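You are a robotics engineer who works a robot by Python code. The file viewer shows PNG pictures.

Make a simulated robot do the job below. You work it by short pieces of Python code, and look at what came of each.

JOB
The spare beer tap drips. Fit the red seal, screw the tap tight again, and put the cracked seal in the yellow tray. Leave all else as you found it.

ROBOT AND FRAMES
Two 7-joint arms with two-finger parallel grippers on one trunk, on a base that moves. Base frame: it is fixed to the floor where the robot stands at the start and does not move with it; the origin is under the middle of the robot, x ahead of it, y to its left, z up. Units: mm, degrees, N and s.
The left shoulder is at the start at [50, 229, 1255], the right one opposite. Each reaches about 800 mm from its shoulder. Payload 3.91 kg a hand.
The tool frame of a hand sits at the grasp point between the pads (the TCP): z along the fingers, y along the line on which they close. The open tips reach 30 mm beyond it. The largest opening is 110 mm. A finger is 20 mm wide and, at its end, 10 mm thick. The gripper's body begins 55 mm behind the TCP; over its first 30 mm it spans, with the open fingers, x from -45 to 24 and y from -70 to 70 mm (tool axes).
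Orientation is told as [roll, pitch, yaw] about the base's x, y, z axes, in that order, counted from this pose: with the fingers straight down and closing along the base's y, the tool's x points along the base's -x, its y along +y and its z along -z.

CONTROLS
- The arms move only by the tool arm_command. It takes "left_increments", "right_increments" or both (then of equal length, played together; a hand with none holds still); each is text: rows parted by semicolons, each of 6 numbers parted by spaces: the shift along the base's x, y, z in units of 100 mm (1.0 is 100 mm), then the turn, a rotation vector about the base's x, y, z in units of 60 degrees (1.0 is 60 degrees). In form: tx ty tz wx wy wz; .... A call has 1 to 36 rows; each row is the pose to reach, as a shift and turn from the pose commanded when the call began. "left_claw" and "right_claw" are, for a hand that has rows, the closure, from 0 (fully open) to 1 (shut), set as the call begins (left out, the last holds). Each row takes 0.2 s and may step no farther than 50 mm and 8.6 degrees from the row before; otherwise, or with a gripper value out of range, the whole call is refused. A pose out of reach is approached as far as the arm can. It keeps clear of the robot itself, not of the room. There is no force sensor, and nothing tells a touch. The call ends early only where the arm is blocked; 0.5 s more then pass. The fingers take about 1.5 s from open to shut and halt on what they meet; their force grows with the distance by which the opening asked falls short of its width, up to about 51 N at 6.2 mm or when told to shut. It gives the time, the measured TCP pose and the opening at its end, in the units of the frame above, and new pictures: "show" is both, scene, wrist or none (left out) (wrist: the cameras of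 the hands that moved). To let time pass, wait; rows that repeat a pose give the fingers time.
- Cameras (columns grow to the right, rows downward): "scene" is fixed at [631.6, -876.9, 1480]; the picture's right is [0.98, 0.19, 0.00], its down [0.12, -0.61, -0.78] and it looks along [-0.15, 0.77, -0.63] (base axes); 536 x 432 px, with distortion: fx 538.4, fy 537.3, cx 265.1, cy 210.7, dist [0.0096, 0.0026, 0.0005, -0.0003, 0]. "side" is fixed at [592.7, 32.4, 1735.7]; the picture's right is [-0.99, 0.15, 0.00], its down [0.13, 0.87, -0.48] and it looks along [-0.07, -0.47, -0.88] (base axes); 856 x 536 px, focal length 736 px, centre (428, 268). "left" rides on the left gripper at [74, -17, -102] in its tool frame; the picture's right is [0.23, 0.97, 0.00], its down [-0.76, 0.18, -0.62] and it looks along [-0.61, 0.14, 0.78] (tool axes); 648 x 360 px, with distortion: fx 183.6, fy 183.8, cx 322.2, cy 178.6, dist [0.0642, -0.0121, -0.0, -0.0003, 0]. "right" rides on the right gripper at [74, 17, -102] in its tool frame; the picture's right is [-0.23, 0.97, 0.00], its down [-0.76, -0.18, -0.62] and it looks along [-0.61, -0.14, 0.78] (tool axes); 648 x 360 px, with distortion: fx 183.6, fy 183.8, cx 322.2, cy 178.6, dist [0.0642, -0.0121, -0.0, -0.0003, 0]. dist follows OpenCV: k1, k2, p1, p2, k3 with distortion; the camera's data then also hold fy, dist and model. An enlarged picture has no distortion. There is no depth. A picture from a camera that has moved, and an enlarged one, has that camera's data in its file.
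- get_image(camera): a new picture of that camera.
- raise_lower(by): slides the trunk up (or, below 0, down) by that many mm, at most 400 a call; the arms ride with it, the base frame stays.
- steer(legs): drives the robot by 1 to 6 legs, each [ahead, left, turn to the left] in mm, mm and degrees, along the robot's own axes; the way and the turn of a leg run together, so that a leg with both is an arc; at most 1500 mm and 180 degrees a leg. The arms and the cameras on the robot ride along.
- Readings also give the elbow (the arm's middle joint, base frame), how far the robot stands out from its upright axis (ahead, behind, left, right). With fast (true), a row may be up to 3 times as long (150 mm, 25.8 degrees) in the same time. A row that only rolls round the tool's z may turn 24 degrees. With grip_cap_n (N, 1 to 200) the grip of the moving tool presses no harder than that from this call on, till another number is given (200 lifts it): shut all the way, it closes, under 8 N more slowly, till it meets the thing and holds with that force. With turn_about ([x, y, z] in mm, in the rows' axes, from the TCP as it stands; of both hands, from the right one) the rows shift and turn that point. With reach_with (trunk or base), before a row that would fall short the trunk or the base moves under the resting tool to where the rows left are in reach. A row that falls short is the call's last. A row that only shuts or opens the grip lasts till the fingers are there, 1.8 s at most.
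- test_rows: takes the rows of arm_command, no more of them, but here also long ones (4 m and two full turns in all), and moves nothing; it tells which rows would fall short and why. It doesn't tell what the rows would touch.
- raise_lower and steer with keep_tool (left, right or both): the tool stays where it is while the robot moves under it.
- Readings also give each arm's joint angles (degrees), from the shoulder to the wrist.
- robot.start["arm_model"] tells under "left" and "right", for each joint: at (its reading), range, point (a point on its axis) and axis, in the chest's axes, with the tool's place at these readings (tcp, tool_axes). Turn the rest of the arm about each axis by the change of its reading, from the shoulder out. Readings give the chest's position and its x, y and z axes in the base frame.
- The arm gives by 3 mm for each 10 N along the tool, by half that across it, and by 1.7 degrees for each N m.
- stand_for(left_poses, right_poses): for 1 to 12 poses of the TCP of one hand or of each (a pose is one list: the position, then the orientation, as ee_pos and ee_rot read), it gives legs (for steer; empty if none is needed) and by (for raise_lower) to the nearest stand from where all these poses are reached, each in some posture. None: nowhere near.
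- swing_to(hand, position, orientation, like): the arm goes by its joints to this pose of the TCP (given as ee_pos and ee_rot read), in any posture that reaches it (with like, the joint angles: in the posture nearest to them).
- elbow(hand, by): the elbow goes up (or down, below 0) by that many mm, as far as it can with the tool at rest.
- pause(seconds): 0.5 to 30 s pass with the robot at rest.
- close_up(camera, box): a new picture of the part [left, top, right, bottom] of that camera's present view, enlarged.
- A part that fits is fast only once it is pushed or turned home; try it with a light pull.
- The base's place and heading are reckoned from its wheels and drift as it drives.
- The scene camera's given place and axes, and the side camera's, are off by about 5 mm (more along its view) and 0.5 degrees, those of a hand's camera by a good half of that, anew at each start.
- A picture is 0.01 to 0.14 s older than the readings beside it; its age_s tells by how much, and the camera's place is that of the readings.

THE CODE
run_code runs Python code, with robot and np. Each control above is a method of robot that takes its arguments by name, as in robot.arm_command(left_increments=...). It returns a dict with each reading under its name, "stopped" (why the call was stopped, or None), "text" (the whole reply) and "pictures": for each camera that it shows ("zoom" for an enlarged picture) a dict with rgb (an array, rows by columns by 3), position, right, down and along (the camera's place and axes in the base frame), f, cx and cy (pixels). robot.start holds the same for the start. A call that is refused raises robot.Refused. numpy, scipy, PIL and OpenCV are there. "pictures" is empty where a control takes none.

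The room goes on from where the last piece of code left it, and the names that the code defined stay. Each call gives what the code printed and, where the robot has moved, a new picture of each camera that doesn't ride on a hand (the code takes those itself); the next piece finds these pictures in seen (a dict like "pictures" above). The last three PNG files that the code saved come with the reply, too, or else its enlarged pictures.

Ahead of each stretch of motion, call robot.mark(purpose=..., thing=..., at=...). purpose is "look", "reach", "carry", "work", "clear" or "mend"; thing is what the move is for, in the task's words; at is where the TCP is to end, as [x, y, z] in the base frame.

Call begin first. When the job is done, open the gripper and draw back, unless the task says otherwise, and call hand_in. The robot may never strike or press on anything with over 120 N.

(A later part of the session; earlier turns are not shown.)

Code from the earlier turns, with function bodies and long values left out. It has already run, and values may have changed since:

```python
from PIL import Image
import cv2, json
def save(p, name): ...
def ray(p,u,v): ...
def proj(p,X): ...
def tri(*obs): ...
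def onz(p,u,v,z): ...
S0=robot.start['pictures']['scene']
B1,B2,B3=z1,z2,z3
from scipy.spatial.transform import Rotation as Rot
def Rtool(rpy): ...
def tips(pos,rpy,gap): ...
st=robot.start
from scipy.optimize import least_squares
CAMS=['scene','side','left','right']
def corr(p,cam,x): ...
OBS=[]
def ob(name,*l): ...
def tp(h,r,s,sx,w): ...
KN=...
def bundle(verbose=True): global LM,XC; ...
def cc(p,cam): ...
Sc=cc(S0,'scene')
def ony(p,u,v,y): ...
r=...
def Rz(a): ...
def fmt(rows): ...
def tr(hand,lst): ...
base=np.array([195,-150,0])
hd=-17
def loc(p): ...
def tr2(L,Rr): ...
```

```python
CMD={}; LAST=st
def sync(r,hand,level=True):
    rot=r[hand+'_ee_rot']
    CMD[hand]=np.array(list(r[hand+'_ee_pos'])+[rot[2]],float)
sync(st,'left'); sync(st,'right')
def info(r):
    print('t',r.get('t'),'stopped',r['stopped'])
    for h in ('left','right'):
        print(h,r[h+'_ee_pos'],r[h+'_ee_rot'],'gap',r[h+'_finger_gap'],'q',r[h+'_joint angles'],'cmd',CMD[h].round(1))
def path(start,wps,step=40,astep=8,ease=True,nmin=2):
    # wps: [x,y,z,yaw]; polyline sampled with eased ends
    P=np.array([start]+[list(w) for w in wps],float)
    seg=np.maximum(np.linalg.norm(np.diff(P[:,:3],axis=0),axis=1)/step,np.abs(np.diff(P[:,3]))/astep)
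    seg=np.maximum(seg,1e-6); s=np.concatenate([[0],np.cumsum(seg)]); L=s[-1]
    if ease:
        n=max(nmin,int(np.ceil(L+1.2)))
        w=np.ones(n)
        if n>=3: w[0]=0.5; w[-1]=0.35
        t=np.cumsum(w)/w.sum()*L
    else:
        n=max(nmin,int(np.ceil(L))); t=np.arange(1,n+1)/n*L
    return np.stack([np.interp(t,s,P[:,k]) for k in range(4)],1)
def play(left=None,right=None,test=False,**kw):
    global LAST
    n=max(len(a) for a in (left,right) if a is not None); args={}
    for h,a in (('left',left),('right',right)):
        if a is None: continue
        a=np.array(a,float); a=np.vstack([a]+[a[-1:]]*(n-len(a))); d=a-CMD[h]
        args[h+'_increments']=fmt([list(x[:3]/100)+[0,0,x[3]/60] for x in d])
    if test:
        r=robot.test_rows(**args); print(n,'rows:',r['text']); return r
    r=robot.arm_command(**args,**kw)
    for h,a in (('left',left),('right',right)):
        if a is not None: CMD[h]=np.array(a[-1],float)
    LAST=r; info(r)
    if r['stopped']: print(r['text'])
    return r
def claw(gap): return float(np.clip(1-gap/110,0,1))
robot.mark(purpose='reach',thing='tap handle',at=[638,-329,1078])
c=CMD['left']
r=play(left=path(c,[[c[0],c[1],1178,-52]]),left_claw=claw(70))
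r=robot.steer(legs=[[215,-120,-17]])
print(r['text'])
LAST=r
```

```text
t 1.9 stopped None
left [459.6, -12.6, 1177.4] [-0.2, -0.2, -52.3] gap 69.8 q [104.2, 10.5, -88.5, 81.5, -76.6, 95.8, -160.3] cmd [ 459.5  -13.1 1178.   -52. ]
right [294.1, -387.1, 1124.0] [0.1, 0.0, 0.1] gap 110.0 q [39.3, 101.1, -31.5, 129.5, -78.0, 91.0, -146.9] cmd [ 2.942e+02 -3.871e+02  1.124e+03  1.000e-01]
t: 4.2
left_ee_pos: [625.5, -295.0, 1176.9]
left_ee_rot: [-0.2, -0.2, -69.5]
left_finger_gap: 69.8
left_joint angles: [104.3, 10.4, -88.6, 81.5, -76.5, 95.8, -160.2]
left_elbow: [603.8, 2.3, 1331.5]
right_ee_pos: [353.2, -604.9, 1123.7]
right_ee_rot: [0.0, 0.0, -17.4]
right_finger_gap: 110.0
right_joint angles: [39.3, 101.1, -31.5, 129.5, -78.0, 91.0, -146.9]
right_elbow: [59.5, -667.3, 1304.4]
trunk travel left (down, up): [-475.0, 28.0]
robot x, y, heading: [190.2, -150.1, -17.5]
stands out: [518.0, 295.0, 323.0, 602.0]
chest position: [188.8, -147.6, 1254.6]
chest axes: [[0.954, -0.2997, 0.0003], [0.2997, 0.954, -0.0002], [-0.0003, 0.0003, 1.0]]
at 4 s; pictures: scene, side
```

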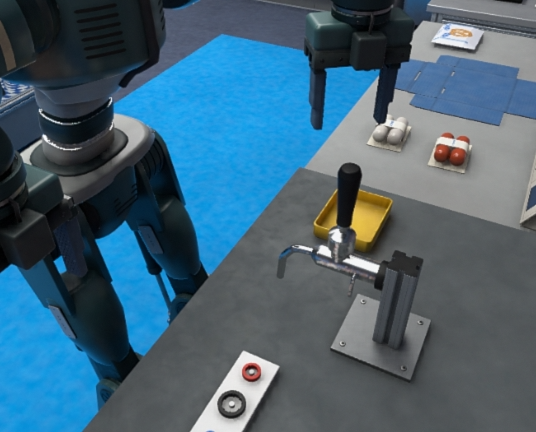

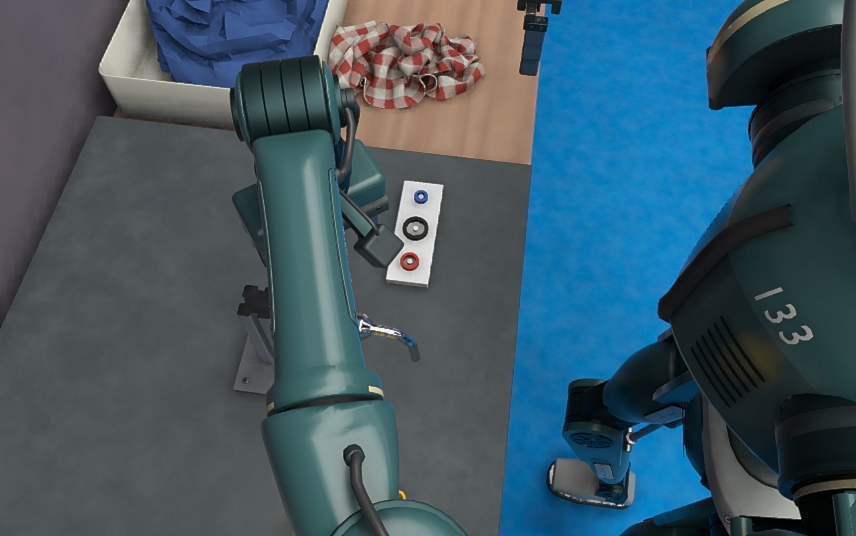

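```python
r1=LAST; sync(r1,'left'); sync(r1,'right')
Lf=robot.get_image(camera='left')['pictures']['left']; save(Lf,'z1.png')
Rf=robot.get_image(camera='right')['pictures']['right']; save(Rf,'z2.png')
E1=robot.close_up(camera='scene', box=[285,55,415,205])['pictures']['zoom']; save(E1,'z3.png')
for n in LM: print(n,proj(cc(Lf,'left'),LM[n]).round(0),proj(cc(Rf,'right'),LM[n]).round(0))
print(Lf['position'],Rf['position'])
```

```text
bc1 [[253.  97.]] [[443. 101.]]
bc2 [[274. 117.]] [[438. 129.]]
blackpin [[241. 130.]] [[400. 127.]]
bluepin [[229. 143.]] [[373. 132.]]
bonnettop [[321. 121.]] [[584. 174.]]
handletop [[320. 160.]] [[692. 239.]]
posttop [[352. 154.]] [[544. 207.]]
redpin [[255. 117.]] [[427. 120.]]
screw1 [[347.  90.]] [[518. 136.]]
screw2 [[368. 122.]] [[503. 169.]]
screw3 [[316. 116.]] [[471. 145.]]
spout [[289.  55.]] [[537.  86.]]
tcL [[ 414. -164.]] [[563.  56.]]
tcR [[151. 115.]] [[314.  61.]]
[ 583.6 -232.9 1279.8] [ 288.8 -565.3 1224.4]
at 4 s; pictures: z1.png, z2.png, z3.png
```

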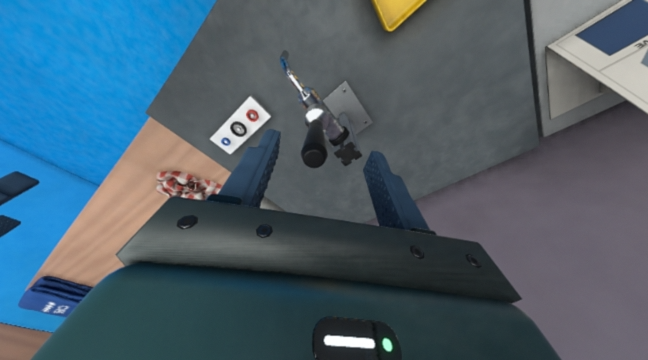

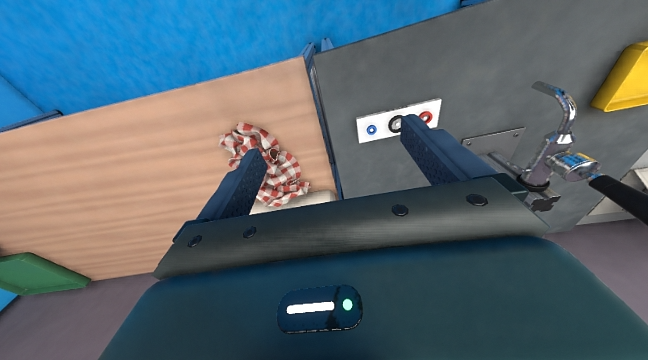

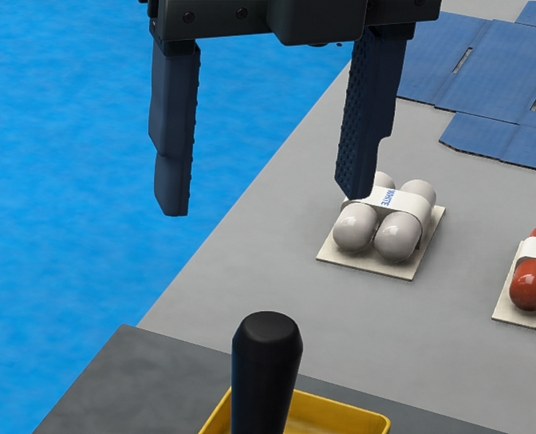

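```python
L4=robot.close_up(camera='left', box=[265,75,385,175])['pictures']['zoom']; save(L4,'z1.png')
L5=robot.close_up(camera='left', box=[195,85,305,160])['pictures']['zoom']; save(L5,'z2.png')
R3=robot.close_up(camera='right', box=[460,75,648,225])['pictures']['zoom']; save(R3,'z3.png')
for z in (L4,L5,R3): print(z['f'],z['position'])
for k,v in tips(r1['left_ee_pos'],r1['left_ee_rot'],r1['left_finger_gap']+1.7).items(): print(k,proj(cc(E1,'scene'),v).round(0),proj(cc(L4,'left'),v).round(0))
```

```text
673.1 [ 583.6 -232.9 1279.8]
892.5 [ 583.6 -232.9 1279.8]
458.1 [ 288.8 -565.3 1224.4]
(1, 1, 0) [[325. 180.]] [[507. 265.]]
(1, 1, 10) [[347. 178.]] [[550. 274.]]
(1, -1, 0) [[340. 203.]] [[473. 338.]]
(1, -1, 10) [[362. 201.]] [[513. 346.]]
(-1, 1, 0) [[165. 194.]] [[177. 196.]]
(-1, 1, 10) [[143. 196.]] [[127. 185.]]
(-1, -1, 0) [[177. 218.]] [[168. 279.]]
(-1, -1, 10) [[154. 220.]] [[122. 270.]]
at 4 s; pictures: z1.png, z2.png, z3.png
```

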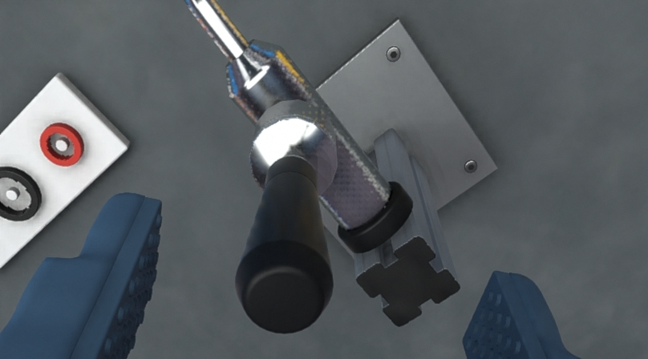

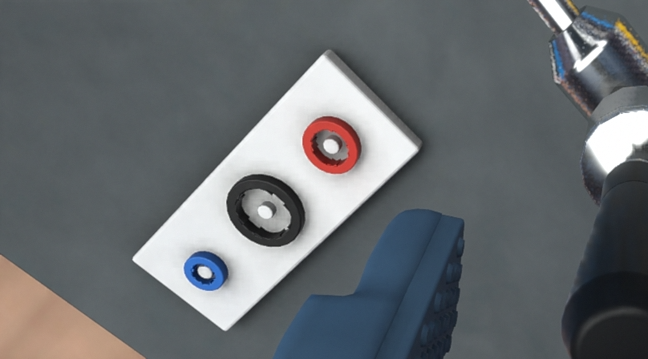

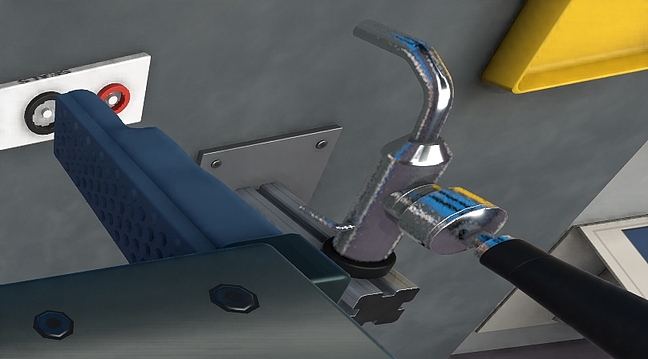

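```python
g=robot.get_image(camera='scene'); print(g['text'])
MOUNT={}
for h in ('left','right'):
    p=st['pictures'][h]; s=1 if h=='left' else -1
    al=np.array([-74,17*s,102+0.]) 
    Rt=Rtool(st[h+'_ee_rot']); M=np.stack([p['right'],p['down'],p['along']],1)
    print(h,(Rt.T@M).T.round(4),(Rt.T@(p['position']-np.array(st[h+'_ee_pos']))).round(1))
    Rt=Rtool(r1[h+'_ee_rot']); p=Lf if h=='left' else Rf; M=np.stack([p['right'],p['down'],p['along']],1)
    print(h,(Rt.T@M).T.round(4),(Rt.T@(p['position']-np.array(r1[h+'_ee_pos']))).round(1))
```

```text
taken
left [[ 0.228   0.9737  0.0015]
 [-0.7607  0.1791 -0.6239]
 [-0.6077  0.1411  0.7815]] [  73.9  -15.  -102.5]
left [[ 2.282e-01  9.736e-01  1.000e-04]
 [-7.623e-01  1.787e-01 -6.222e-01]
 [-6.058e-01  1.420e-01  7.829e-01]] [  72.5  -17.9 -103.1]
right [[-0.2296  0.9732  0.0017]
 [-0.7616 -0.1786 -0.623 ]
 [-0.6061 -0.1444  0.7822]] [  74.1   17.7 -100.6]
right [[-0.2272  0.9738  0.0013]
 [-0.7619 -0.1768 -0.6231]
 [-0.6066 -0.1425  0.7822]] [  73.3   18.5 -100.7]
at 4 s; pictures: none, as the robot has not moved
```

```python
def orth(M):
    U,_,Vt=np.linalg.svd(M); return U@Vt
MP={'left':np.array([74,-17,-102.]),'right':np.array([74,17,-102.])}
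MR={h:orth(np.array([[0.228*s,0.9737,0],[-0.7619,0.1784*s,-0.6227],[-0.6063,0.142*s,0.7825]]).T) for h,s in (('left',1),('right',-1))}
SH={}   # shot: (hand,pos,R,gap,old)
def shot(name,h,r,p=None,old=False):
    pos=np.array(r[h+'_ee_pos'],float); R=Rtool(r[h+'_ee_rot'])
    if p is not None:
        R2_=orth(np.stack([p['right'],p['down'],p['along']],1))@MR[h].T
        R=orth(R+R2_); pos=(pos+np.array(p['position'])-R@MP[h])/2
    SH[name]=(h,pos,R,r[h+'_finger_gap'],old)
shot('l0','left',st,st['pictures']['left'],True); shot('r0','right',st,st['pictures']['right'],True)
shot('l1','left',r1,Lf); shot('r1','right',r1,Rf)
O2=[]; K2=[]
for n,cam,p,u,v,s in OBS: O2.append((n,{'left':'l0','right':'r0'}.get(cam,cam),p,u,v,s))
for cam,p,(pos,R,g_,s_,sx,w),u,v,s in KN:
    K2.append(({'left':'l0','right':'r0'}.get(cam,cam),p,'l0' if pos[0]>400 else 'r0',(s_,sx,w),u,v,s))
def ob2(view,p,*l):
    for n,u,v,s in l: O2.append((n,view,p,u,v,s))
ob2('l1',L4,('screw1',393,54,1),('screw2',471,166,1),('posttop',408,281,1.5),('handletop',281,301,3))
ob2('l1',L5,('redpin',331,146,1),('blackpin',265,212,1),('bluepin',205,272,1),('bc1',327,50,2.5),('bc2',421,148,2.5))
ob2('r1',R3,('screw1',322,144,1),('screw3',216,164,1),('redpin',113,100,1.5),('blackpin',46,115,1.5),('posttop',385,307,2),('spout',361,29,3),('bonnettop',472,236,5))
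ob2('scene',E1,('handletop',268,326,2))
K2+=[('l1',L4,'l1',(-1,1,0),162,201,5),('l1',L4,'l1',(1,1,0),495,271,5),('l1',L4,'l1',(1,-1,0),463,342,5),
     ('scene',E1,'l1',(-1,-1,0),187,214,3),('scene',E1,'l1',(1,-1,0),349,199,3),('scene',E1,'l1',(1,1,0),334,177,3)]
def unpack(x,shots):
    d={'cam':x[:24].reshape(4,6),'tip':x[24:27],'dr':x[27:30]}
    d['sh']={s:x[30+6*i:36+6*i] for i,s in enumerate(shots)}
    return d
PIV=np.array([190,-150,0.])
def toolpose(name,d):
    h,pos,R,g_,old=SH[name]; e=d['sh'].get(name,np.zeros(6))
    pos=pos+e[:3]; R=Rot.from_rotvec(np.radians(e[3:])).as_matrix()@R
    if old:
        Q=Rz(d['dr'][2]); pos=Q@(pos-PIV)+PIV+[d['dr'][0],d['dr'][1],0]; R=Q@R
    return pos,R
def view(name,p,d=None):
    d=d or CAL
    if name in ('scene','side'):
        cam=name; M=orth(np.stack([p['right'],p['down'],p['along']],1)); Q=Rz(d['dr'][2])
        o=Q@(np.array(p['position'])-PIV)+PIV+[d['dr'][0],d['dr'][1],0]; M=Q@M
    else:
        cam=SH[name][0]; pos,R=toolpose(name,d); o=pos+R@MP[cam]; M=R@MR[cam]
    e=d['cam'][CAMS.index(cam)]
    q={k:p[k] for k in ('f','fy','cx','cy','dist','rgb') if k in p}
    q['position']=o+M@e[:3]; q['right'],q['down'],q['along']=(M@Rot.from_rotvec(np.radians(e[3:])).as_matrix()).T
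    return q
def bundle2(show=None):
    global CAL,LM
    names=sorted(set(o[0] for o in O2)); shots=list(SH); k0=30+6*len(shots)
    dz=unpack(np.zeros(k0),shots)
    X0=[LM[n] if n in LM else tri(*[(view(o[1],o[2],dz),o[3],o[4]) for o in O2 if o[0]==n])[0] for n in names]
    x0=np.concatenate([np.zeros(k0),np.ravel(X0)])
    sig=np.array([5,5,8,.5,.5,.5]*2+[3,3,4,.3,.3,.3]*2+[1.5,1.5,2]+[6,6,.7]+[.6,.6,.6,.1,.1,.1]*len(shots))
    def res(x):
        d=unpack(x,shots); r=[]; cache={}
        def V(nm,p):
            k=(nm,id(p))
            if k not in cache: cache[k]=view(nm,p,d)
            return cache[k]
        for n,vw,p,u,v,s in O2:
            i=names.index(n); r+=list((proj(V(vw,p),x[k0+3*i:k0+3+3*i])[0]-[u,v])/s)
        for vw,p,sh,(s_,sx,w),u,v,s in K2:
            pos,R=toolpose(sh,d); X=pos+R@np.array([10*sx,s_*(SH[sh][3]/2+x[24]+w*(8+x[26])),30+x[25]])
            r+=list((proj(V(vw,p),X)[0]-[u,v])/s)
        return np.concatenate([r,x[:k0]/sig])
    sol=least_squares(res,x0,loss='soft_l1',f_scale=2,max_nfev=30)
    x=sol.x; CAL=unpack(x,shots); LM={n:x[k0+3*i:k0+3+3*i] for i,n in enumerate(names)}
    sd=np.sqrt(np.diag(np.linalg.inv(sol.jac.T@sol.jac)))
    print(CAL['cam'].round(2),'tip',CAL['tip'].round(2),'drift',CAL['dr'].round(2),'cost',round(sol.cost,1),len(sol.fun)-len(x))
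    for s in shots: print(s,CAL['sh'][s].round(2))
    for i,n in enumerate(names): print(n,LM[n].round(1),sd[k0+3*i:k0+3+3*i].round(1))
    rr=res(x)
    for j,o in enumerate(O2):
        if np.abs(rr[2*j:2*j+2]).max()>1.8: print('res',j,o[0],o[1],(rr[2*j:2*j+2]*o[5]).round(1))
    k=2*len(O2)
    for j,o in enumerate(K2):
        if np.abs(rr[k+2*j:k+2*j+2]).max()>1.5: print('resK',j,o[0],(rr[k+2*j:k+2*j+2]*o[6]).round(1))
bundle2()
```

```text
[[ 2.100e+00  4.170e+00 -1.196e+01 -3.500e-01  3.400e-01  3.800e-01]
 [ 1.240e+00  1.510e+00 -7.730e+00 -2.300e-01  3.700e-01  1.100e-01]
 [-2.360e+00 -1.870e+00  3.590e+00 -9.000e-02 -8.000e-02  1.400e-01]
 [-4.130e+00  4.260e+00  2.170e+00 -3.000e-01  1.000e-02  6.000e-02]] tip [ 0.84 -0.23  0.73] drift [-3.83  0.02 -0.38] cost 21.1 124
l0 [-0.1   0.02 -0.36  0.05 -0.02 -0.02]
r0 [ 0.03  0.01  0.17 -0.01 -0.03  0.02]
l1 [-0.12 -0.07  0.17 -0.01  0.04  0.01]
r1 [ 0.16  0.07 -0.    0.03 -0.01 -0.02]
bc1 [ 511.1 -423.4  828.8] [1.1 1.2 2. ]
bc2 [ 567.4 -441.   830. ] [1.1 1.2 2.1]
blackpin [ 514.4 -513.2  836.7] [1.1 1.2 1.9]
bluepin [ 498.  -566.2  836.2] [1.2 1.6 2.5]
bonnettop [ 634.6 -330.5  994.5] [1.1 1.2 1.8]
handletop [ 634.  -331.1 1104.9] [0.9 1.  1.6]
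posttop [ 719.4 -356.7  979.5] [1.1 1.1 1.8]
redpin [ 530.6 -460.8  837. ] [1.  1.1 1.9]
screw1 [ 680.1 -296.9  827.8] [1.1 1.2 2.1]
screw2 [ 767.8 -323.9  828.3] [1.3 1.3 2.2]
screw3 [ 652.6 -384.5  827.3] [1.4 1.3 2.2]
spout [ 546.5 -303.   867.8] [1.4 1.4 2.2]
tcL [534.4  78.4 812.9] [2.8 2.7 4. ]
tcR [ 319.2 -611.8  811.6] [1.8 3.3 5. ]
at 4 s; pictures: none, as the robot has not moved
```

```python
h,pos,R,g_,_=SH['l1']; CMD['left']=np.array([pos[0],pos[1],1177.6,-69.4])
print(CMD['left'])
robot.mark(purpose='reach',thing='tap handle',at=[634,-331,1078])
r2=play(left=path(CMD['left'],[[633,-326,1158,-69.4],[634.3,-331,1140,-69.4],[634.3,-331,1112,-69.4]],step=22))
L6=robot.close_up(camera='left', box=[250,90,410,230])['pictures']['zoom']; save(L6,'z1.png')
E2=robot.close_up(camera='scene', box=[285,115,415,275])['pictures']['zoom']; save(E2,'z2.png')
R4=robot.close_up(camera='right', box=[520,120,648,240])['pictures']['zoom']; save(R4,'z3.png')
shot('l2','left',r2,L6); print(SH['l2'][1])
print(proj(view('l2',L6),[LM['handletop'],LM['bonnettop'],LM['posttop'],LM['redpin']]))
```

```text
[ 625.35695703 -295.84366727 1177.6         -69.4       ]
t 5.7 stopped None
left [631.8, -332.4, 1111.4] [-0.2, -0.1, -69.6] gap 69.8 q [98.0, 4.3, -92.5, 74.7, -81.7, 90.1, -161.9] cmd [ 634.3 -331.  1112.   -69.4]
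right [353.5, -605.3, 1123.5] [0.0, 0.0, -17.4] gap 110.0 q [39.3, 101.1, -31.5, 129.5, -78.0, 91.0, -146.9] cmd [ 353.2 -604.9 1123.7  -17.4]
[ 631.64771086 -332.27680669 1111.83377951]
[[322.03911187 202.57343316]
 [317.6543185   58.90516429]
 [414.82080292 170.91799382]
 [108.87916568  53.76202975]]
at 6 s; pictures: scene, side, z1.png, z2.png, z3.png
```

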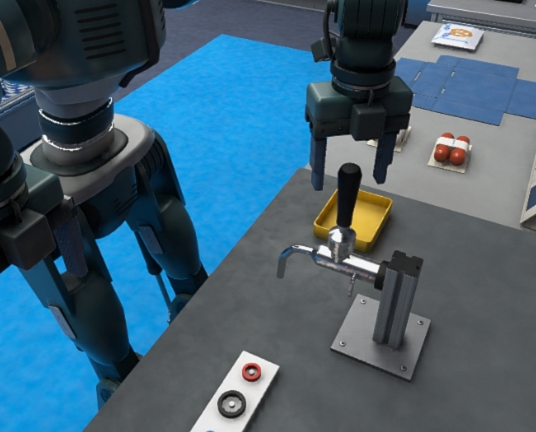

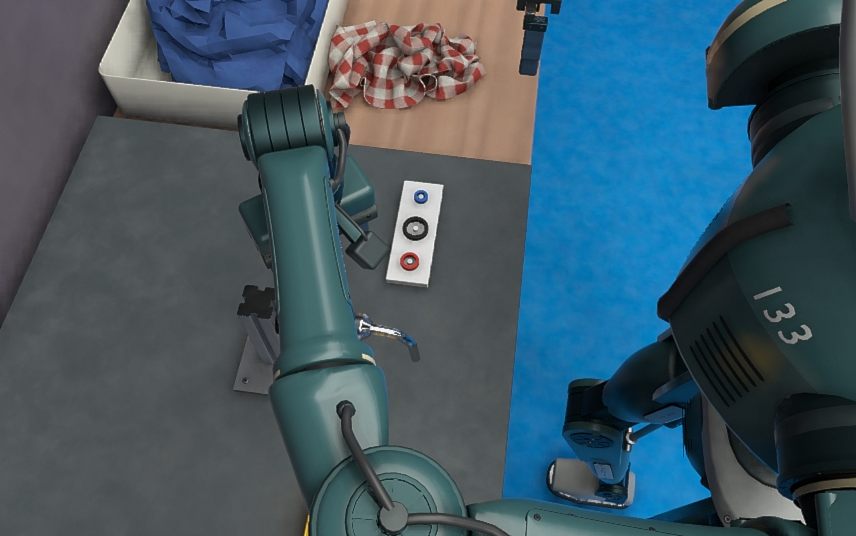

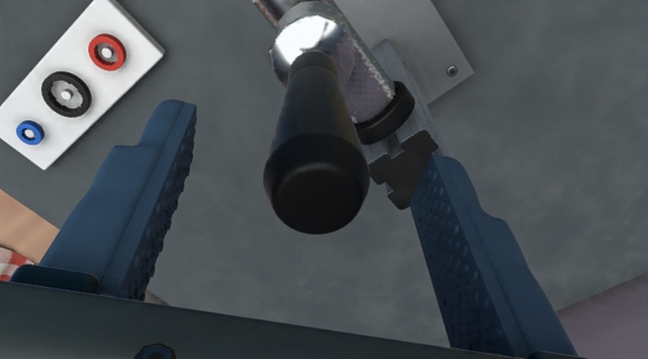

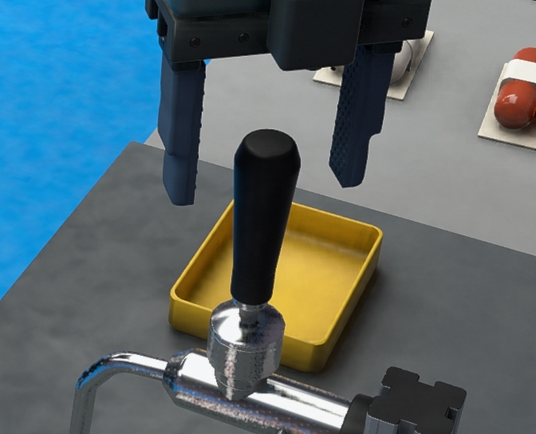

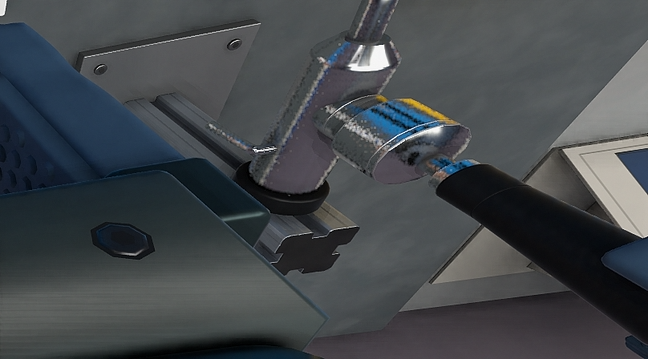

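```python
ob2('l2',L6,('redpin',106,52,1),('blackpin',66,95,1),('bluepin',29,133,1),('screw2',452,71,1),('bc2',165,53,2.5),('handletop',317,199,2.5))
ob2('scene',E2,('handletop',268,143,2))
K2+=[('l2',L6,'l2',(-1,1,0),196,104,4),('l2',L6,'l2',(1,1,0),433,153,4),('l2',L6,'l2',(1,-1,0),410,205,4),
     ('scene',E2,'l2',(-1,-1,0),193,204,3),('scene',E2,'l2',(1,-1,0),343,187,3),('scene',E2,'l2',(1,1,0),329,165,3)]
bundle2()
def circ(c,r,n=72): 
    a=np.linspace(0,2*np.pi,n); return np.array(c)+np.stack([r*np.cos(a),r*np.sin(a),0*a],1)
def overlay(v,curves,name,sc=2,crop=None):
    im=cv2.resize(np.ascontiguousarray(v['rgb']),None,fx=sc,fy=sc,interpolation=cv2.INTER_CUBIC)
    im=np.clip(255*(im/255.)**0.7,0,255).astype(np.uint8)
    for cu,col in curves:
        q=(proj(v,cu)+0.5)*sc-0.5
        for p_ in q: cv2.circle(im,(int(round(p_[0]*8)),int(round(p_[1]*8))),6,col,-1,cv2.LINE_AA,3)
    if crop: im=im[crop[1]*sc:crop[3]*sc,crop[0]*sc:crop[2]*sc]
    Image.fromarray(im).save(name)
H=LM['handletop']; G=(0,255,0); Rd=(255,0,0); Cy=(0,255,255)
cur=[(circ(H,11.3),G),(circ(H-[0,0,11],15),Rd),(circ([H[0],H[1],1008],11),G),(circ([H[0],H[1],994],20),Cy),(circ([H[0],H[1],972],20),Cy)]
overlay(view('l2',L6),cur,'z1.png',3,[200,0,460,250]); overlay(view('scene',E2),cur,'z2.png',2,[150,100,400,420]); overlay(view('r1',R4),cur,'z3.png',2,[280,50,648,330])
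```

```text
[[  1.91   4.62 -11.48  -0.32   0.34   0.41]
 [  1.03   1.9   -7.25  -0.21   0.4    0.11]
 [ -2.28  -1.77   3.73  -0.05  -0.1    0.13]
 [ -4.09   4.38   2.04  -0.26  -0.     0.02]] tip [ 0.89 -0.26  0.73] drift [-4.3   0.45 -0.44] cost 24.4 150
l0 [-0.13  0.01 -0.39  0.05 -0.01 -0.03]
r0 [ 0.05  0.02  0.19 -0.02 -0.04  0.03]
l1 [-0.68 -0.17  0.1  -0.02  0.08 -0.04]
r1 [ 0.07  0.1  -0.05  0.03  0.01 -0.02]
l2 [ 0.63  0.06  0.12  0.01 -0.03  0.06]
bc1 [ 510.1 -423.3  829. ] [1.  1.1 2. ]
bc2 [ 566.4 -440.9  830.1] [1.  1.1 2. ]
blackpin [ 513.2 -513.1  837. ] [1.  1.  1.9]
bluepin [ 496.7 -566.   836.6] [1.1 1.5 2.4]
bonnettop [ 633.7 -330.7  994.5] [0.9 1.1 1.8]
handletop [ 633.1 -331.2 1104.7] [0.7 0.7 1.5]
posttop [ 718.5 -356.9  979.4] [1.  1.  1.8]
redpin [ 529.5 -460.7  837.3] [0.9 0.9 1.8]
screw1 [ 679.1 -297.1  827.9] [1. 1. 2.]
screw2 [ 766.8 -324.3  828.5] [1.2 1.1 2.2]
screw3 [ 651.5 -384.6  827.5] [1.3 1.1 2.1]
spout [ 545.6 -303.1  867.9] [1.3 1.2 2.2]
tcL [533.9  78.2 813.2] [2.7 2.6 4. ]
tcR [ 318.1 -611.4  812. ] [1.7 3.2 4.9]
at 6 s; pictures: z1.png, z2.png, z3.png
```

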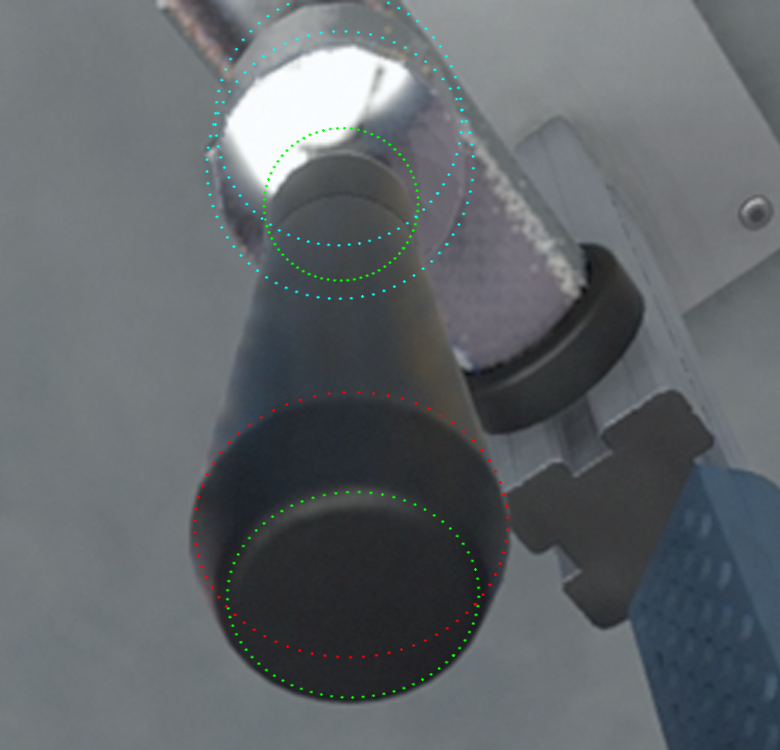

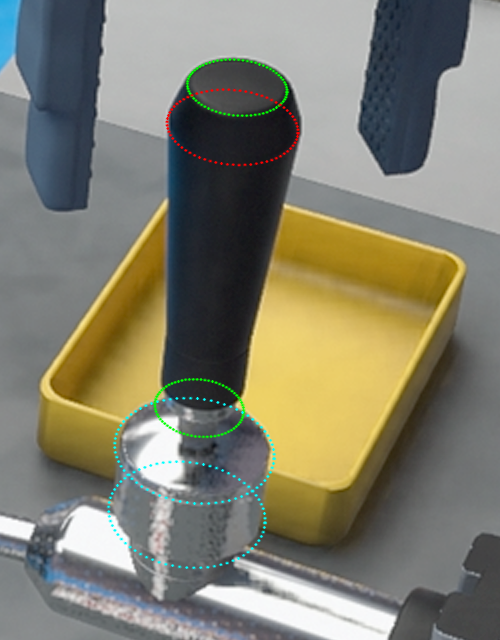

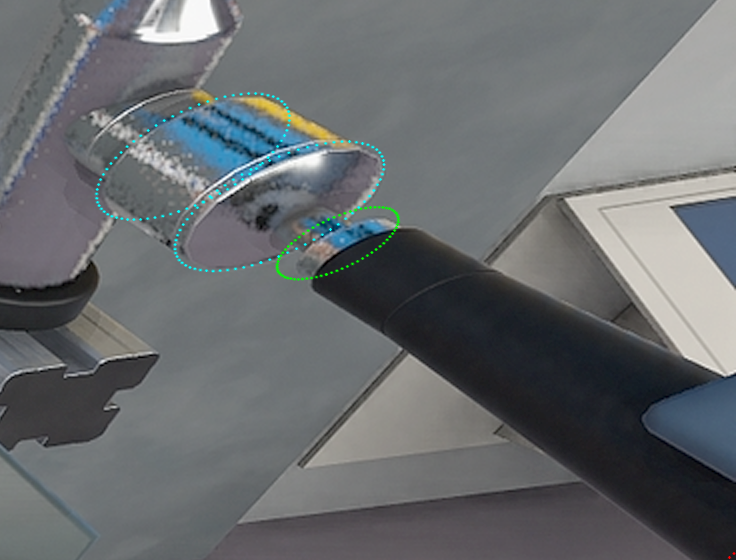

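```python
robot.mark(purpose='reach',thing='tap handle',at=[633,-331,1077])
c=CMD['left']
r3=play(left=path(c,[[635.0,-330.1,1077,-69.4]],step=18),left_claw=claw(44))
r4=play(left=[CMD['left']],left_claw=1.0)
L7=robot.close_up(camera='left', box=[250,90,410,230])['pictures']['zoom']; save(L7,'z1.png')
E3=robot.close_up(camera='scene', box=[285,135,415,295])['pictures']['zoom']; save(E3,'z2.png')
```

```text
t 6.9 stopped None
left [634.4, -331.9, 1076.2] [-0.2, -0.1, -69.6] gap 44.1 q [94.7, 4.6, -94.5, 75.3, -84.2, 87.1, -161.8] cmd [ 635.  -330.1 1077.   -69.4]
right [353.5, -605.4, 1123.5] [0.1, -0.1, -17.6] gap 110.0 q [39.3, 101.1, -31.5, 129.5, -78.0, 91.0, -146.9] cmd [ 353.2 -604.9 1123.7  -17.4]
t 7.6 stopped None
left [633.0, -331.8, 1077.0] [-0.2, -0.1, -69.6] gap 28.9 q [94.7, 4.6, -94.5, 75.3, -84.2, 87.0, -161.8] cmd [ 635.  -330.1 1077.   -69.4]
right [353.3, -605.4, 1123.5] [0.1, -0.1, -17.6] gap 110.0 q [39.3, 101.1, -31.5, 129.5, -78.0, 91.0, -146.9] cmd [ 353.2 -604.9 1123.7  -17.4]
at 8 s; pictures: scene, side, z1.png, z2.png
```

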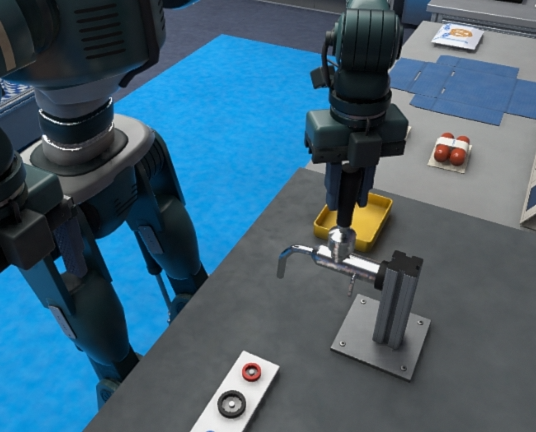

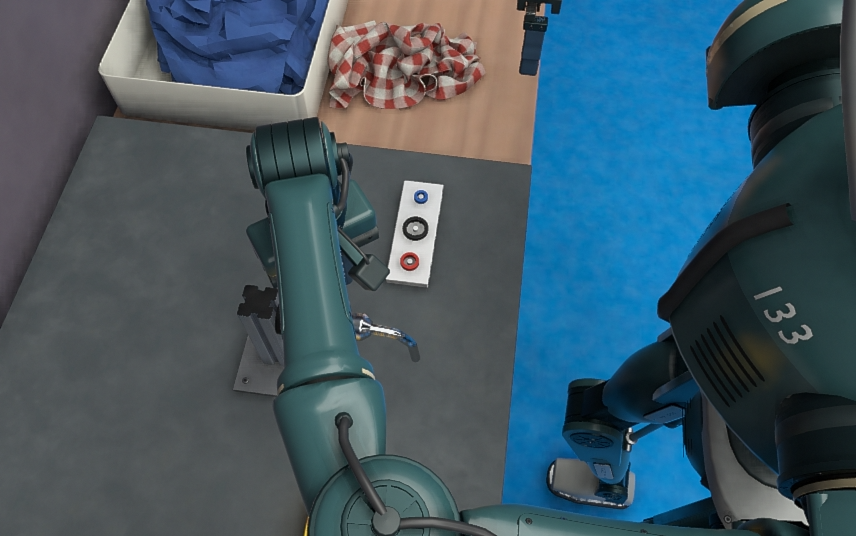

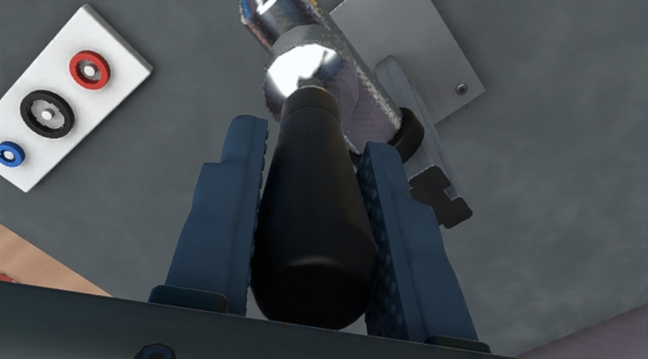

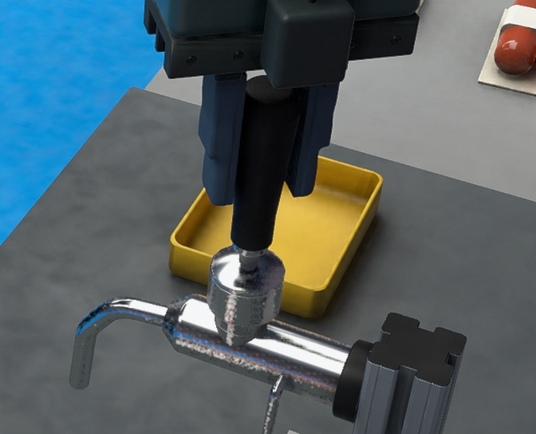

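```python
robot.mark(purpose='work',thing='tap bonnet (unscrew)',at=[633,-331,1078])
c=CMD['left'].copy(); HOME=c.copy()
rows=[[c[0],c[1],c[2],c[3]+a] for a in (4,10,18,28,40,54,66,75)]
r5=play(left=rows)
E4=robot.close_up(camera='scene', box=[298,205,388,295])['pictures']['zoom']; save(E4,'z1.png')
R5=robot.close_up(camera='right', box=[520,120,648,240])['pictures']['zoom']; save(R5,'z2.png')
L8=robot.close_up(camera='left', box=[250,90,410,230])['pictures']['zoom']; save(L8,'z3.png')
```

```text
t 9.7 stopped None
left [632.9, -332.1, 1077.3] [-0.2, -0.1, 5.3] gap 28.8 q [97.3, 4.3, -97.6, 75.5, -81.3, 84.8, -87.0] cmd [ 635.  -330.1 1077.     5.6]
right [353.4, -605.4, 1123.7] [0.1, -0.2, -17.6] gap 110.0 q [39.5, 101.0, -31.1, 129.4, -77.8, 91.4, -146.8] cmd [ 353.2 -604.9 1123.7  -17.4]
at 10 s; pictures: scene, side, z1.png, z2.png, z3.png
```

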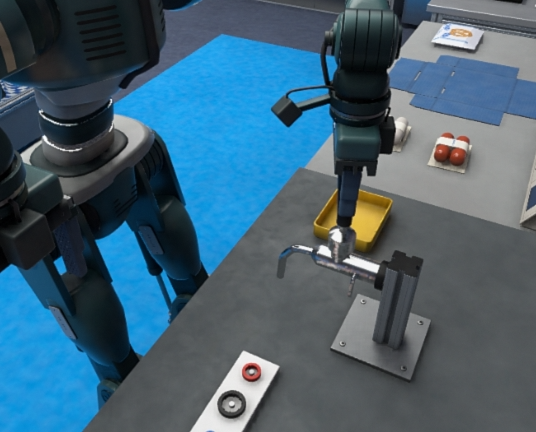

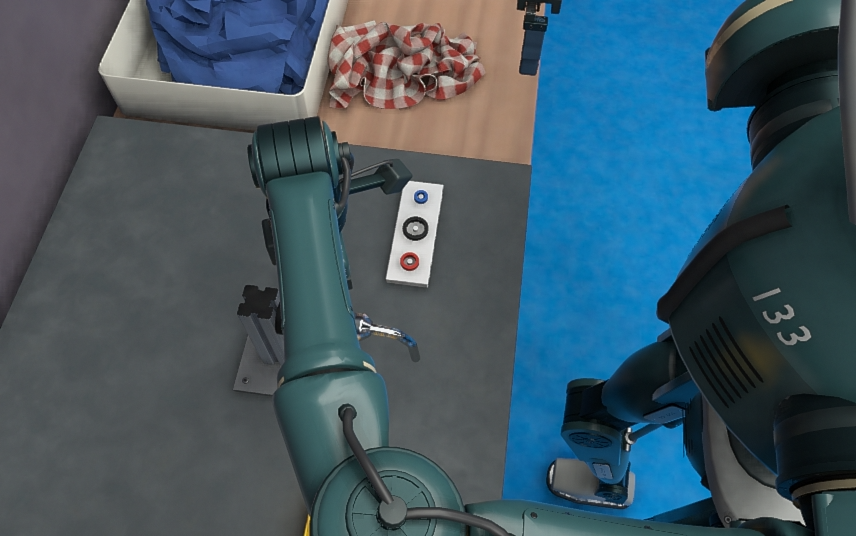

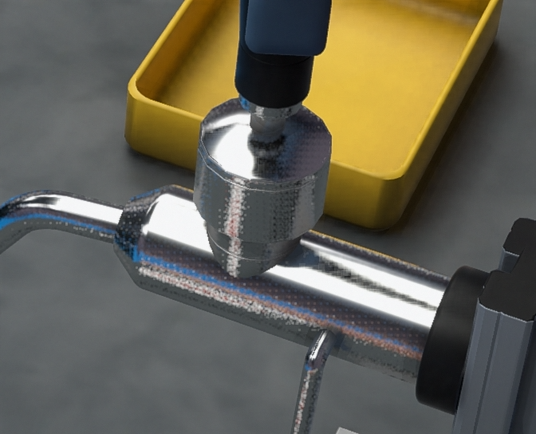

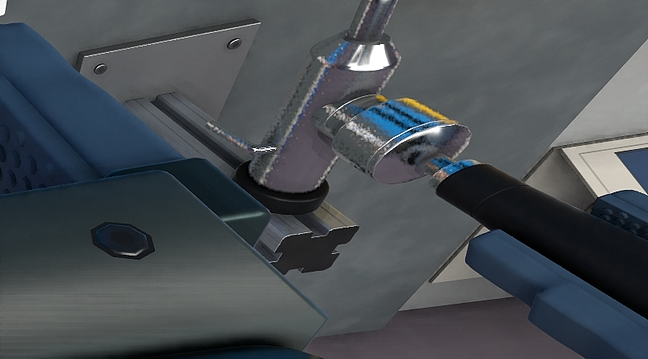

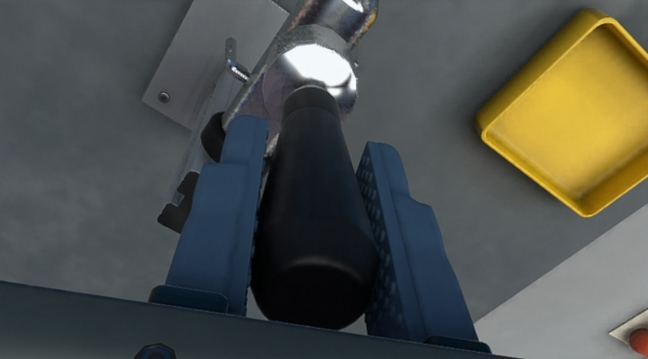

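```python
c=CMD['left'].copy()
ang=np.array([10,28,48,68,88,108,128,148,168,188,208,226,241,250.])
rows=[[c[0],c[1],c[2]+0.5+3.0*a/250,c[3]+a] for a in ang]
play(left=rows,test=True)
try:
    r6=play(left=rows)
except robot.Refused as e:
    print('refused',e)
E5=robot.close_up(camera='scene', box=[298,205,388,295])['pictures']['zoom']; save(E5,'z1.png')
R6=robot.close_up(camera='right', box=[520,120,648,240])['pictures']['zoom']; save(R6,'z2.png')
L9=robot.close_up(camera='left', box=[250,90,410,230])['pictures']['zoom']; save(L9,'z3.png')
```

```text
14 rows: every row is in reach
t 12.9 stopped None
left [633.2, -331.7, 1077.1] [-0.3, -0.2, -104.6] gap 28.8 q [107.1, 1.8, -111.8, 75.3, -66.9, 74.8, 159.7] cmd [ 635.  -330.1 1080.5  255.6]
right [354.7, -605.9, 1123.5] [0.1, -0.1, -17.6] gap 110.0 q [39.4, 101.1, -31.3, 129.5, -78.0, 91.1, -146.9] cmd [ 353.2 -604.9 1123.7  -17.4]
at 13 s; pictures: scene, side, z1.png, z2.png, z3.png
```

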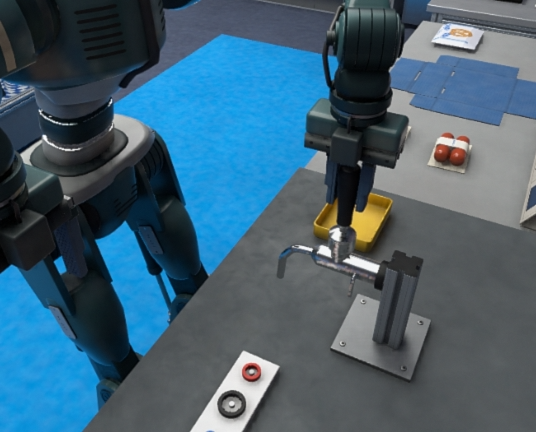

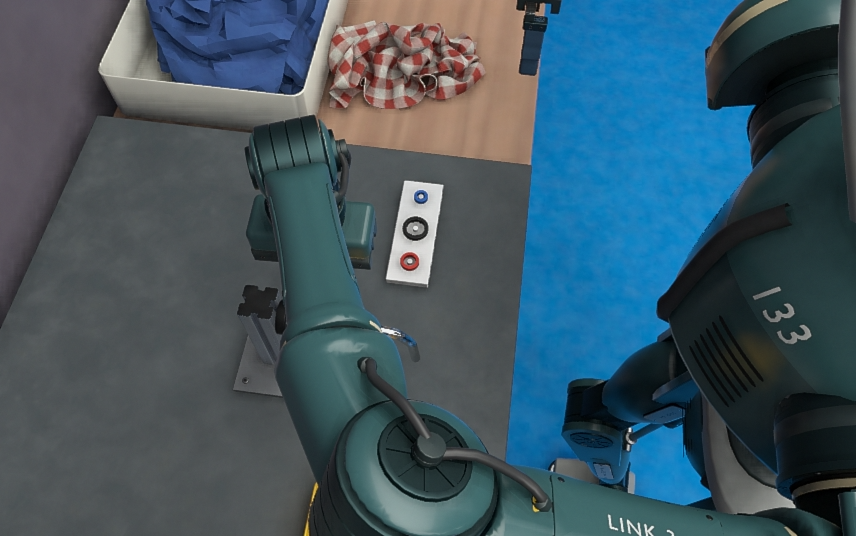

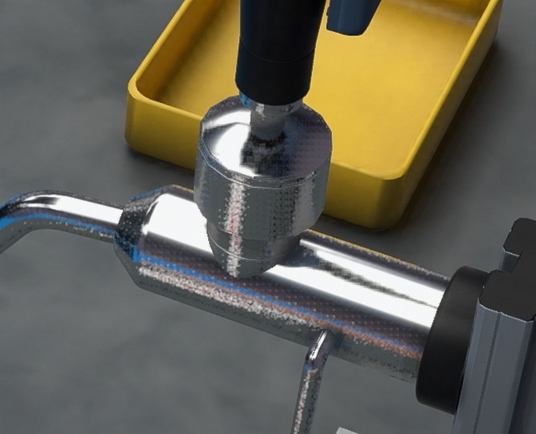

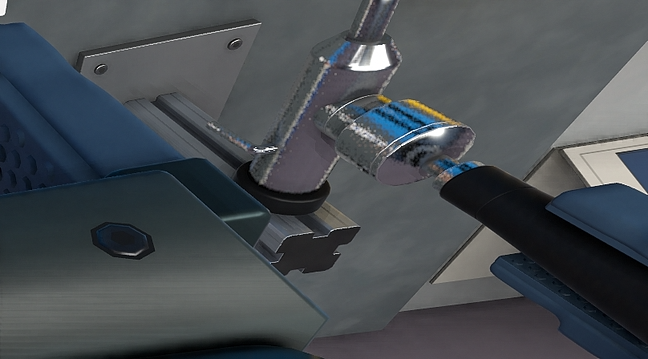

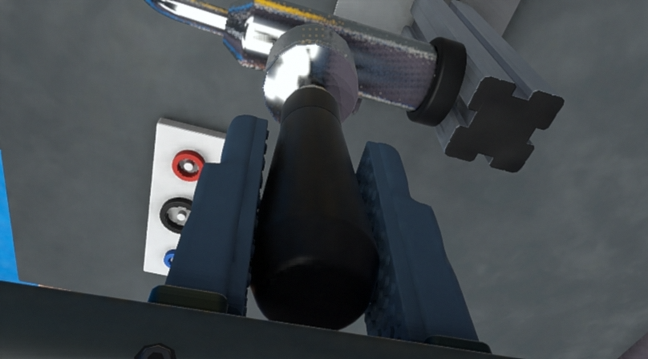

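```python
c=CMD['left'].copy()
robot.mark(purpose='work',thing='tap bonnet (lift off)',at=[633,-331,1084])
r7=play(left=[c+[0,0,2,0],c+[0,0,4.5,0]])
E6=robot.close_up(camera='scene', box=[298,205,388,295])['pictures']['zoom']; save(E6,'z1.png')
R7=robot.close_up(camera='right', box=[520,120,648,240])['pictures']['zoom']; save(R7,'z2.png')
def shift(a,b,box,m=30):
    x0,y0,x1,y1=box
    A=cv2.cvtColor(a['rgb'],cv2.COLOR_RGB2GRAY)[y0:y1,x0:x1]; B=cv2.cvtColor(b['rgb'],cv2.COLOR_RGB2GRAY)[max(0,y0-m):y1+m,max(0,x0-m):x1+m]
    s=cv2.matchTemplate(B,A,cv2.TM_CCOEFF_NORMED); j,i=np.unravel_index(s.argmax(),s.shape)
    def sub(u,v,w): return 0.5*(u-w)/(u-2*v+w)
    try: di=sub(*s[j,i-1:i+2]); dj=sub(*s[j-1:j+2,i])
    except Exception: di=dj=0
    return round(float(i+di-(x0-max(0,x0-m))),2),round(float(j+dj-(y0-max(0,y0-m))),2),round(float(s.max()),2)
for e in (E4,E5,E6): print(shift(B1,e,(225,75,320,130)))
print(proj(view('scene',B1),[[633,-331,1010],[633,-331,1011]]))
```

```text
t 13.5 stopped None
left [633.3, -331.7, 1077.1] [-0.3, -0.1, -104.6] gap 28.8 q [107.2, 1.8, -111.9, 75.4, -66.9, 74.8, 159.9] cmd [ 635.  -330.1 1085.   255.6]
right [355.2, -606.2, 1123.1] [0.0, 0.2, -17.5] gap 110.0 q [39.4, 101.1, -31.3, 129.5, -77.9, 91.1, -146.9] cmd [ 353.2 -604.9 1123.7  -17.4]
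(0.12, -1.06, 0.98)
(0.48, -3.94, 0.97)
(0.5, -3.95, 0.96)
[[268.47022094  99.85620512]
 [268.79015212  97.1470662 ]]
at 14 s; pictures: scene, side, z1.png, z2.png
```

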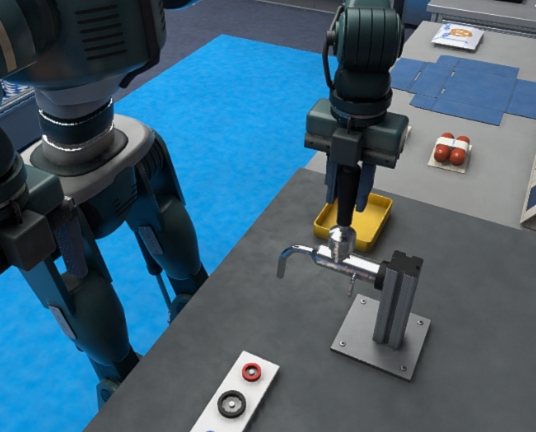

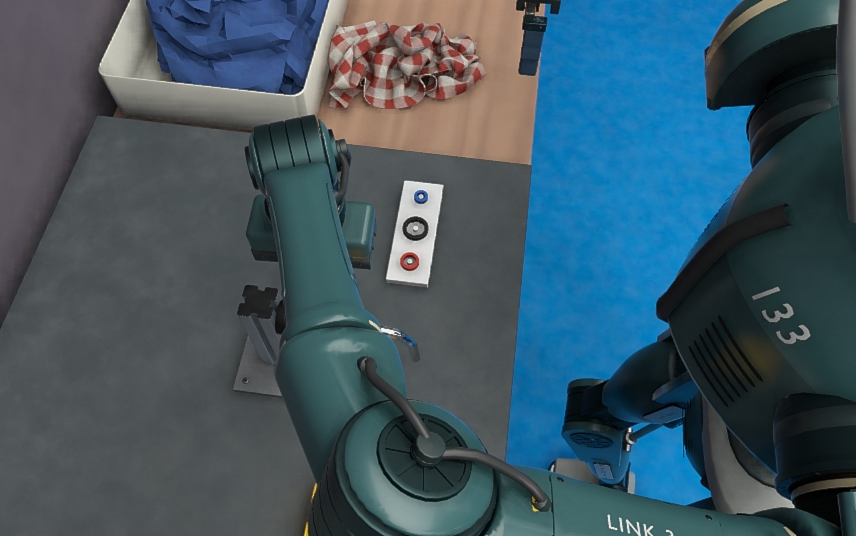

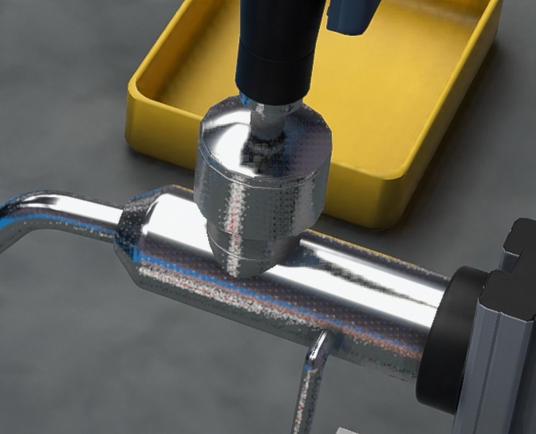

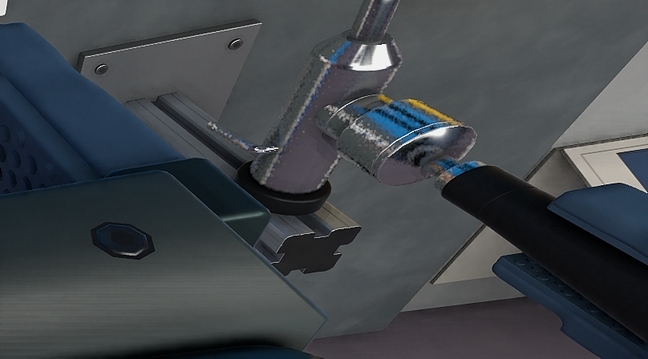

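```python
c=CMD['left'].copy()
robot.mark(purpose='work',thing='tap bonnet (regrip to unscrew further)',at=[633,-331,1078])
play(left=[[c[0],c[1],1078.5,c[3]]])
play(left=[CMD['left']],left_claw=claw(44))
def roll(c,total,dz=0,rate=22,first=(0.5,),last=(0.7,0.35)):
    n=int(np.ceil(abs(total)/rate-sum(first)-sum(last)))
    w=np.array(list(first)+[1]*max(n,0)+list(last)); t=np.cumsum(w)/w.sum()
    return [[c[0],c[1],c[2]+dz*u,c[3]+total*u] for u in t]
r8=play(left=roll(CMD['left'],-325,rate=23.5))
r9=play(left=[CMD['left']],left_claw=1.0)
E7=robot.close_up(camera='scene', box=[298,205,388,295])['pictures']['zoom']; print(shift(B1,E7,(225,75,320,130)))
L10=robot.close_up(camera='left', box=[250,90,410,230])['pictures']['zoom']; save(L10,'z3.png')
```

```text
t 14.0 stopped None
left [633.2, -331.6, 1077.1] [-0.3, -0.1, -104.6] gap 28.8 q [107.0, 1.7, -111.9, 75.1, -67.0, 74.8, 159.8] cmd [ 635.  -330.1 1078.5  255.6]
right [354.4, -605.6, 1123.8] [-0.1, 0.0, -17.5] gap 110.0 q [39.4, 101.1, -31.4, 129.5, -78.0, 91.1, -146.9] cmd [ 353.2 -604.9 1123.7  -17.4]
t 14.6 stopped None
left [634.5, -330.2, 1077.4] [-0.2, -0.1, -104.6] gap 43.7 q [107.1, 1.7, -111.9, 74.9, -66.9, 74.9, 159.7] cmd [ 635.  -330.1 1078.5  255.6]
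right [354.7, -605.6, 1123.4] [0.0, 0.0, -17.3] gap 110.0 q [39.4, 101.1, -31.4, 129.5, -78.0, 91.1, -146.9] cmd [ 353.2 -604.9 1123.7  -17.4]
t 18.2 stopped None
left [634.8, -330.8, 1078.4] [-0.4, -0.3, -69.6] gap 43.7 q [94.3, 4.9, -93.7, 75.4, -84.7, 87.4, -161.9] cmd [ 635.  -330.1 1078.5  -69.4]
right [354.7, -605.6, 1123.6] [-0.1, 0.0, -17.5] gap 110.0 q [39.3, 101.2, -31.7, 129.5, -78.2, 90.7, -146.9] cmd [ 353.2 -604.9 1123.7  -17.4]
t 18.9 stopped None
left [635.3, -330.9, 1078.0] [-0.4, -0.3, -69.7] gap 28.6 q [94.2, 4.8, -93.8, 75.5, -84.7, 87.3, -161.9] cmd [ 635.  -330.1 1078.5  -69.4]
right [354.4, -605.6, 1123.6] [-0.1, 0.0, -17.5] gap 110.0 q [39.3, 101.1, -31.7, 129.5, -78.2, 90.7, -146.9] cmd [ 353.2 -604.9 1123.7  -17.4]
(0.46, -3.88, 0.97)
at 19 s; pictures: scene, side, z3.png
```

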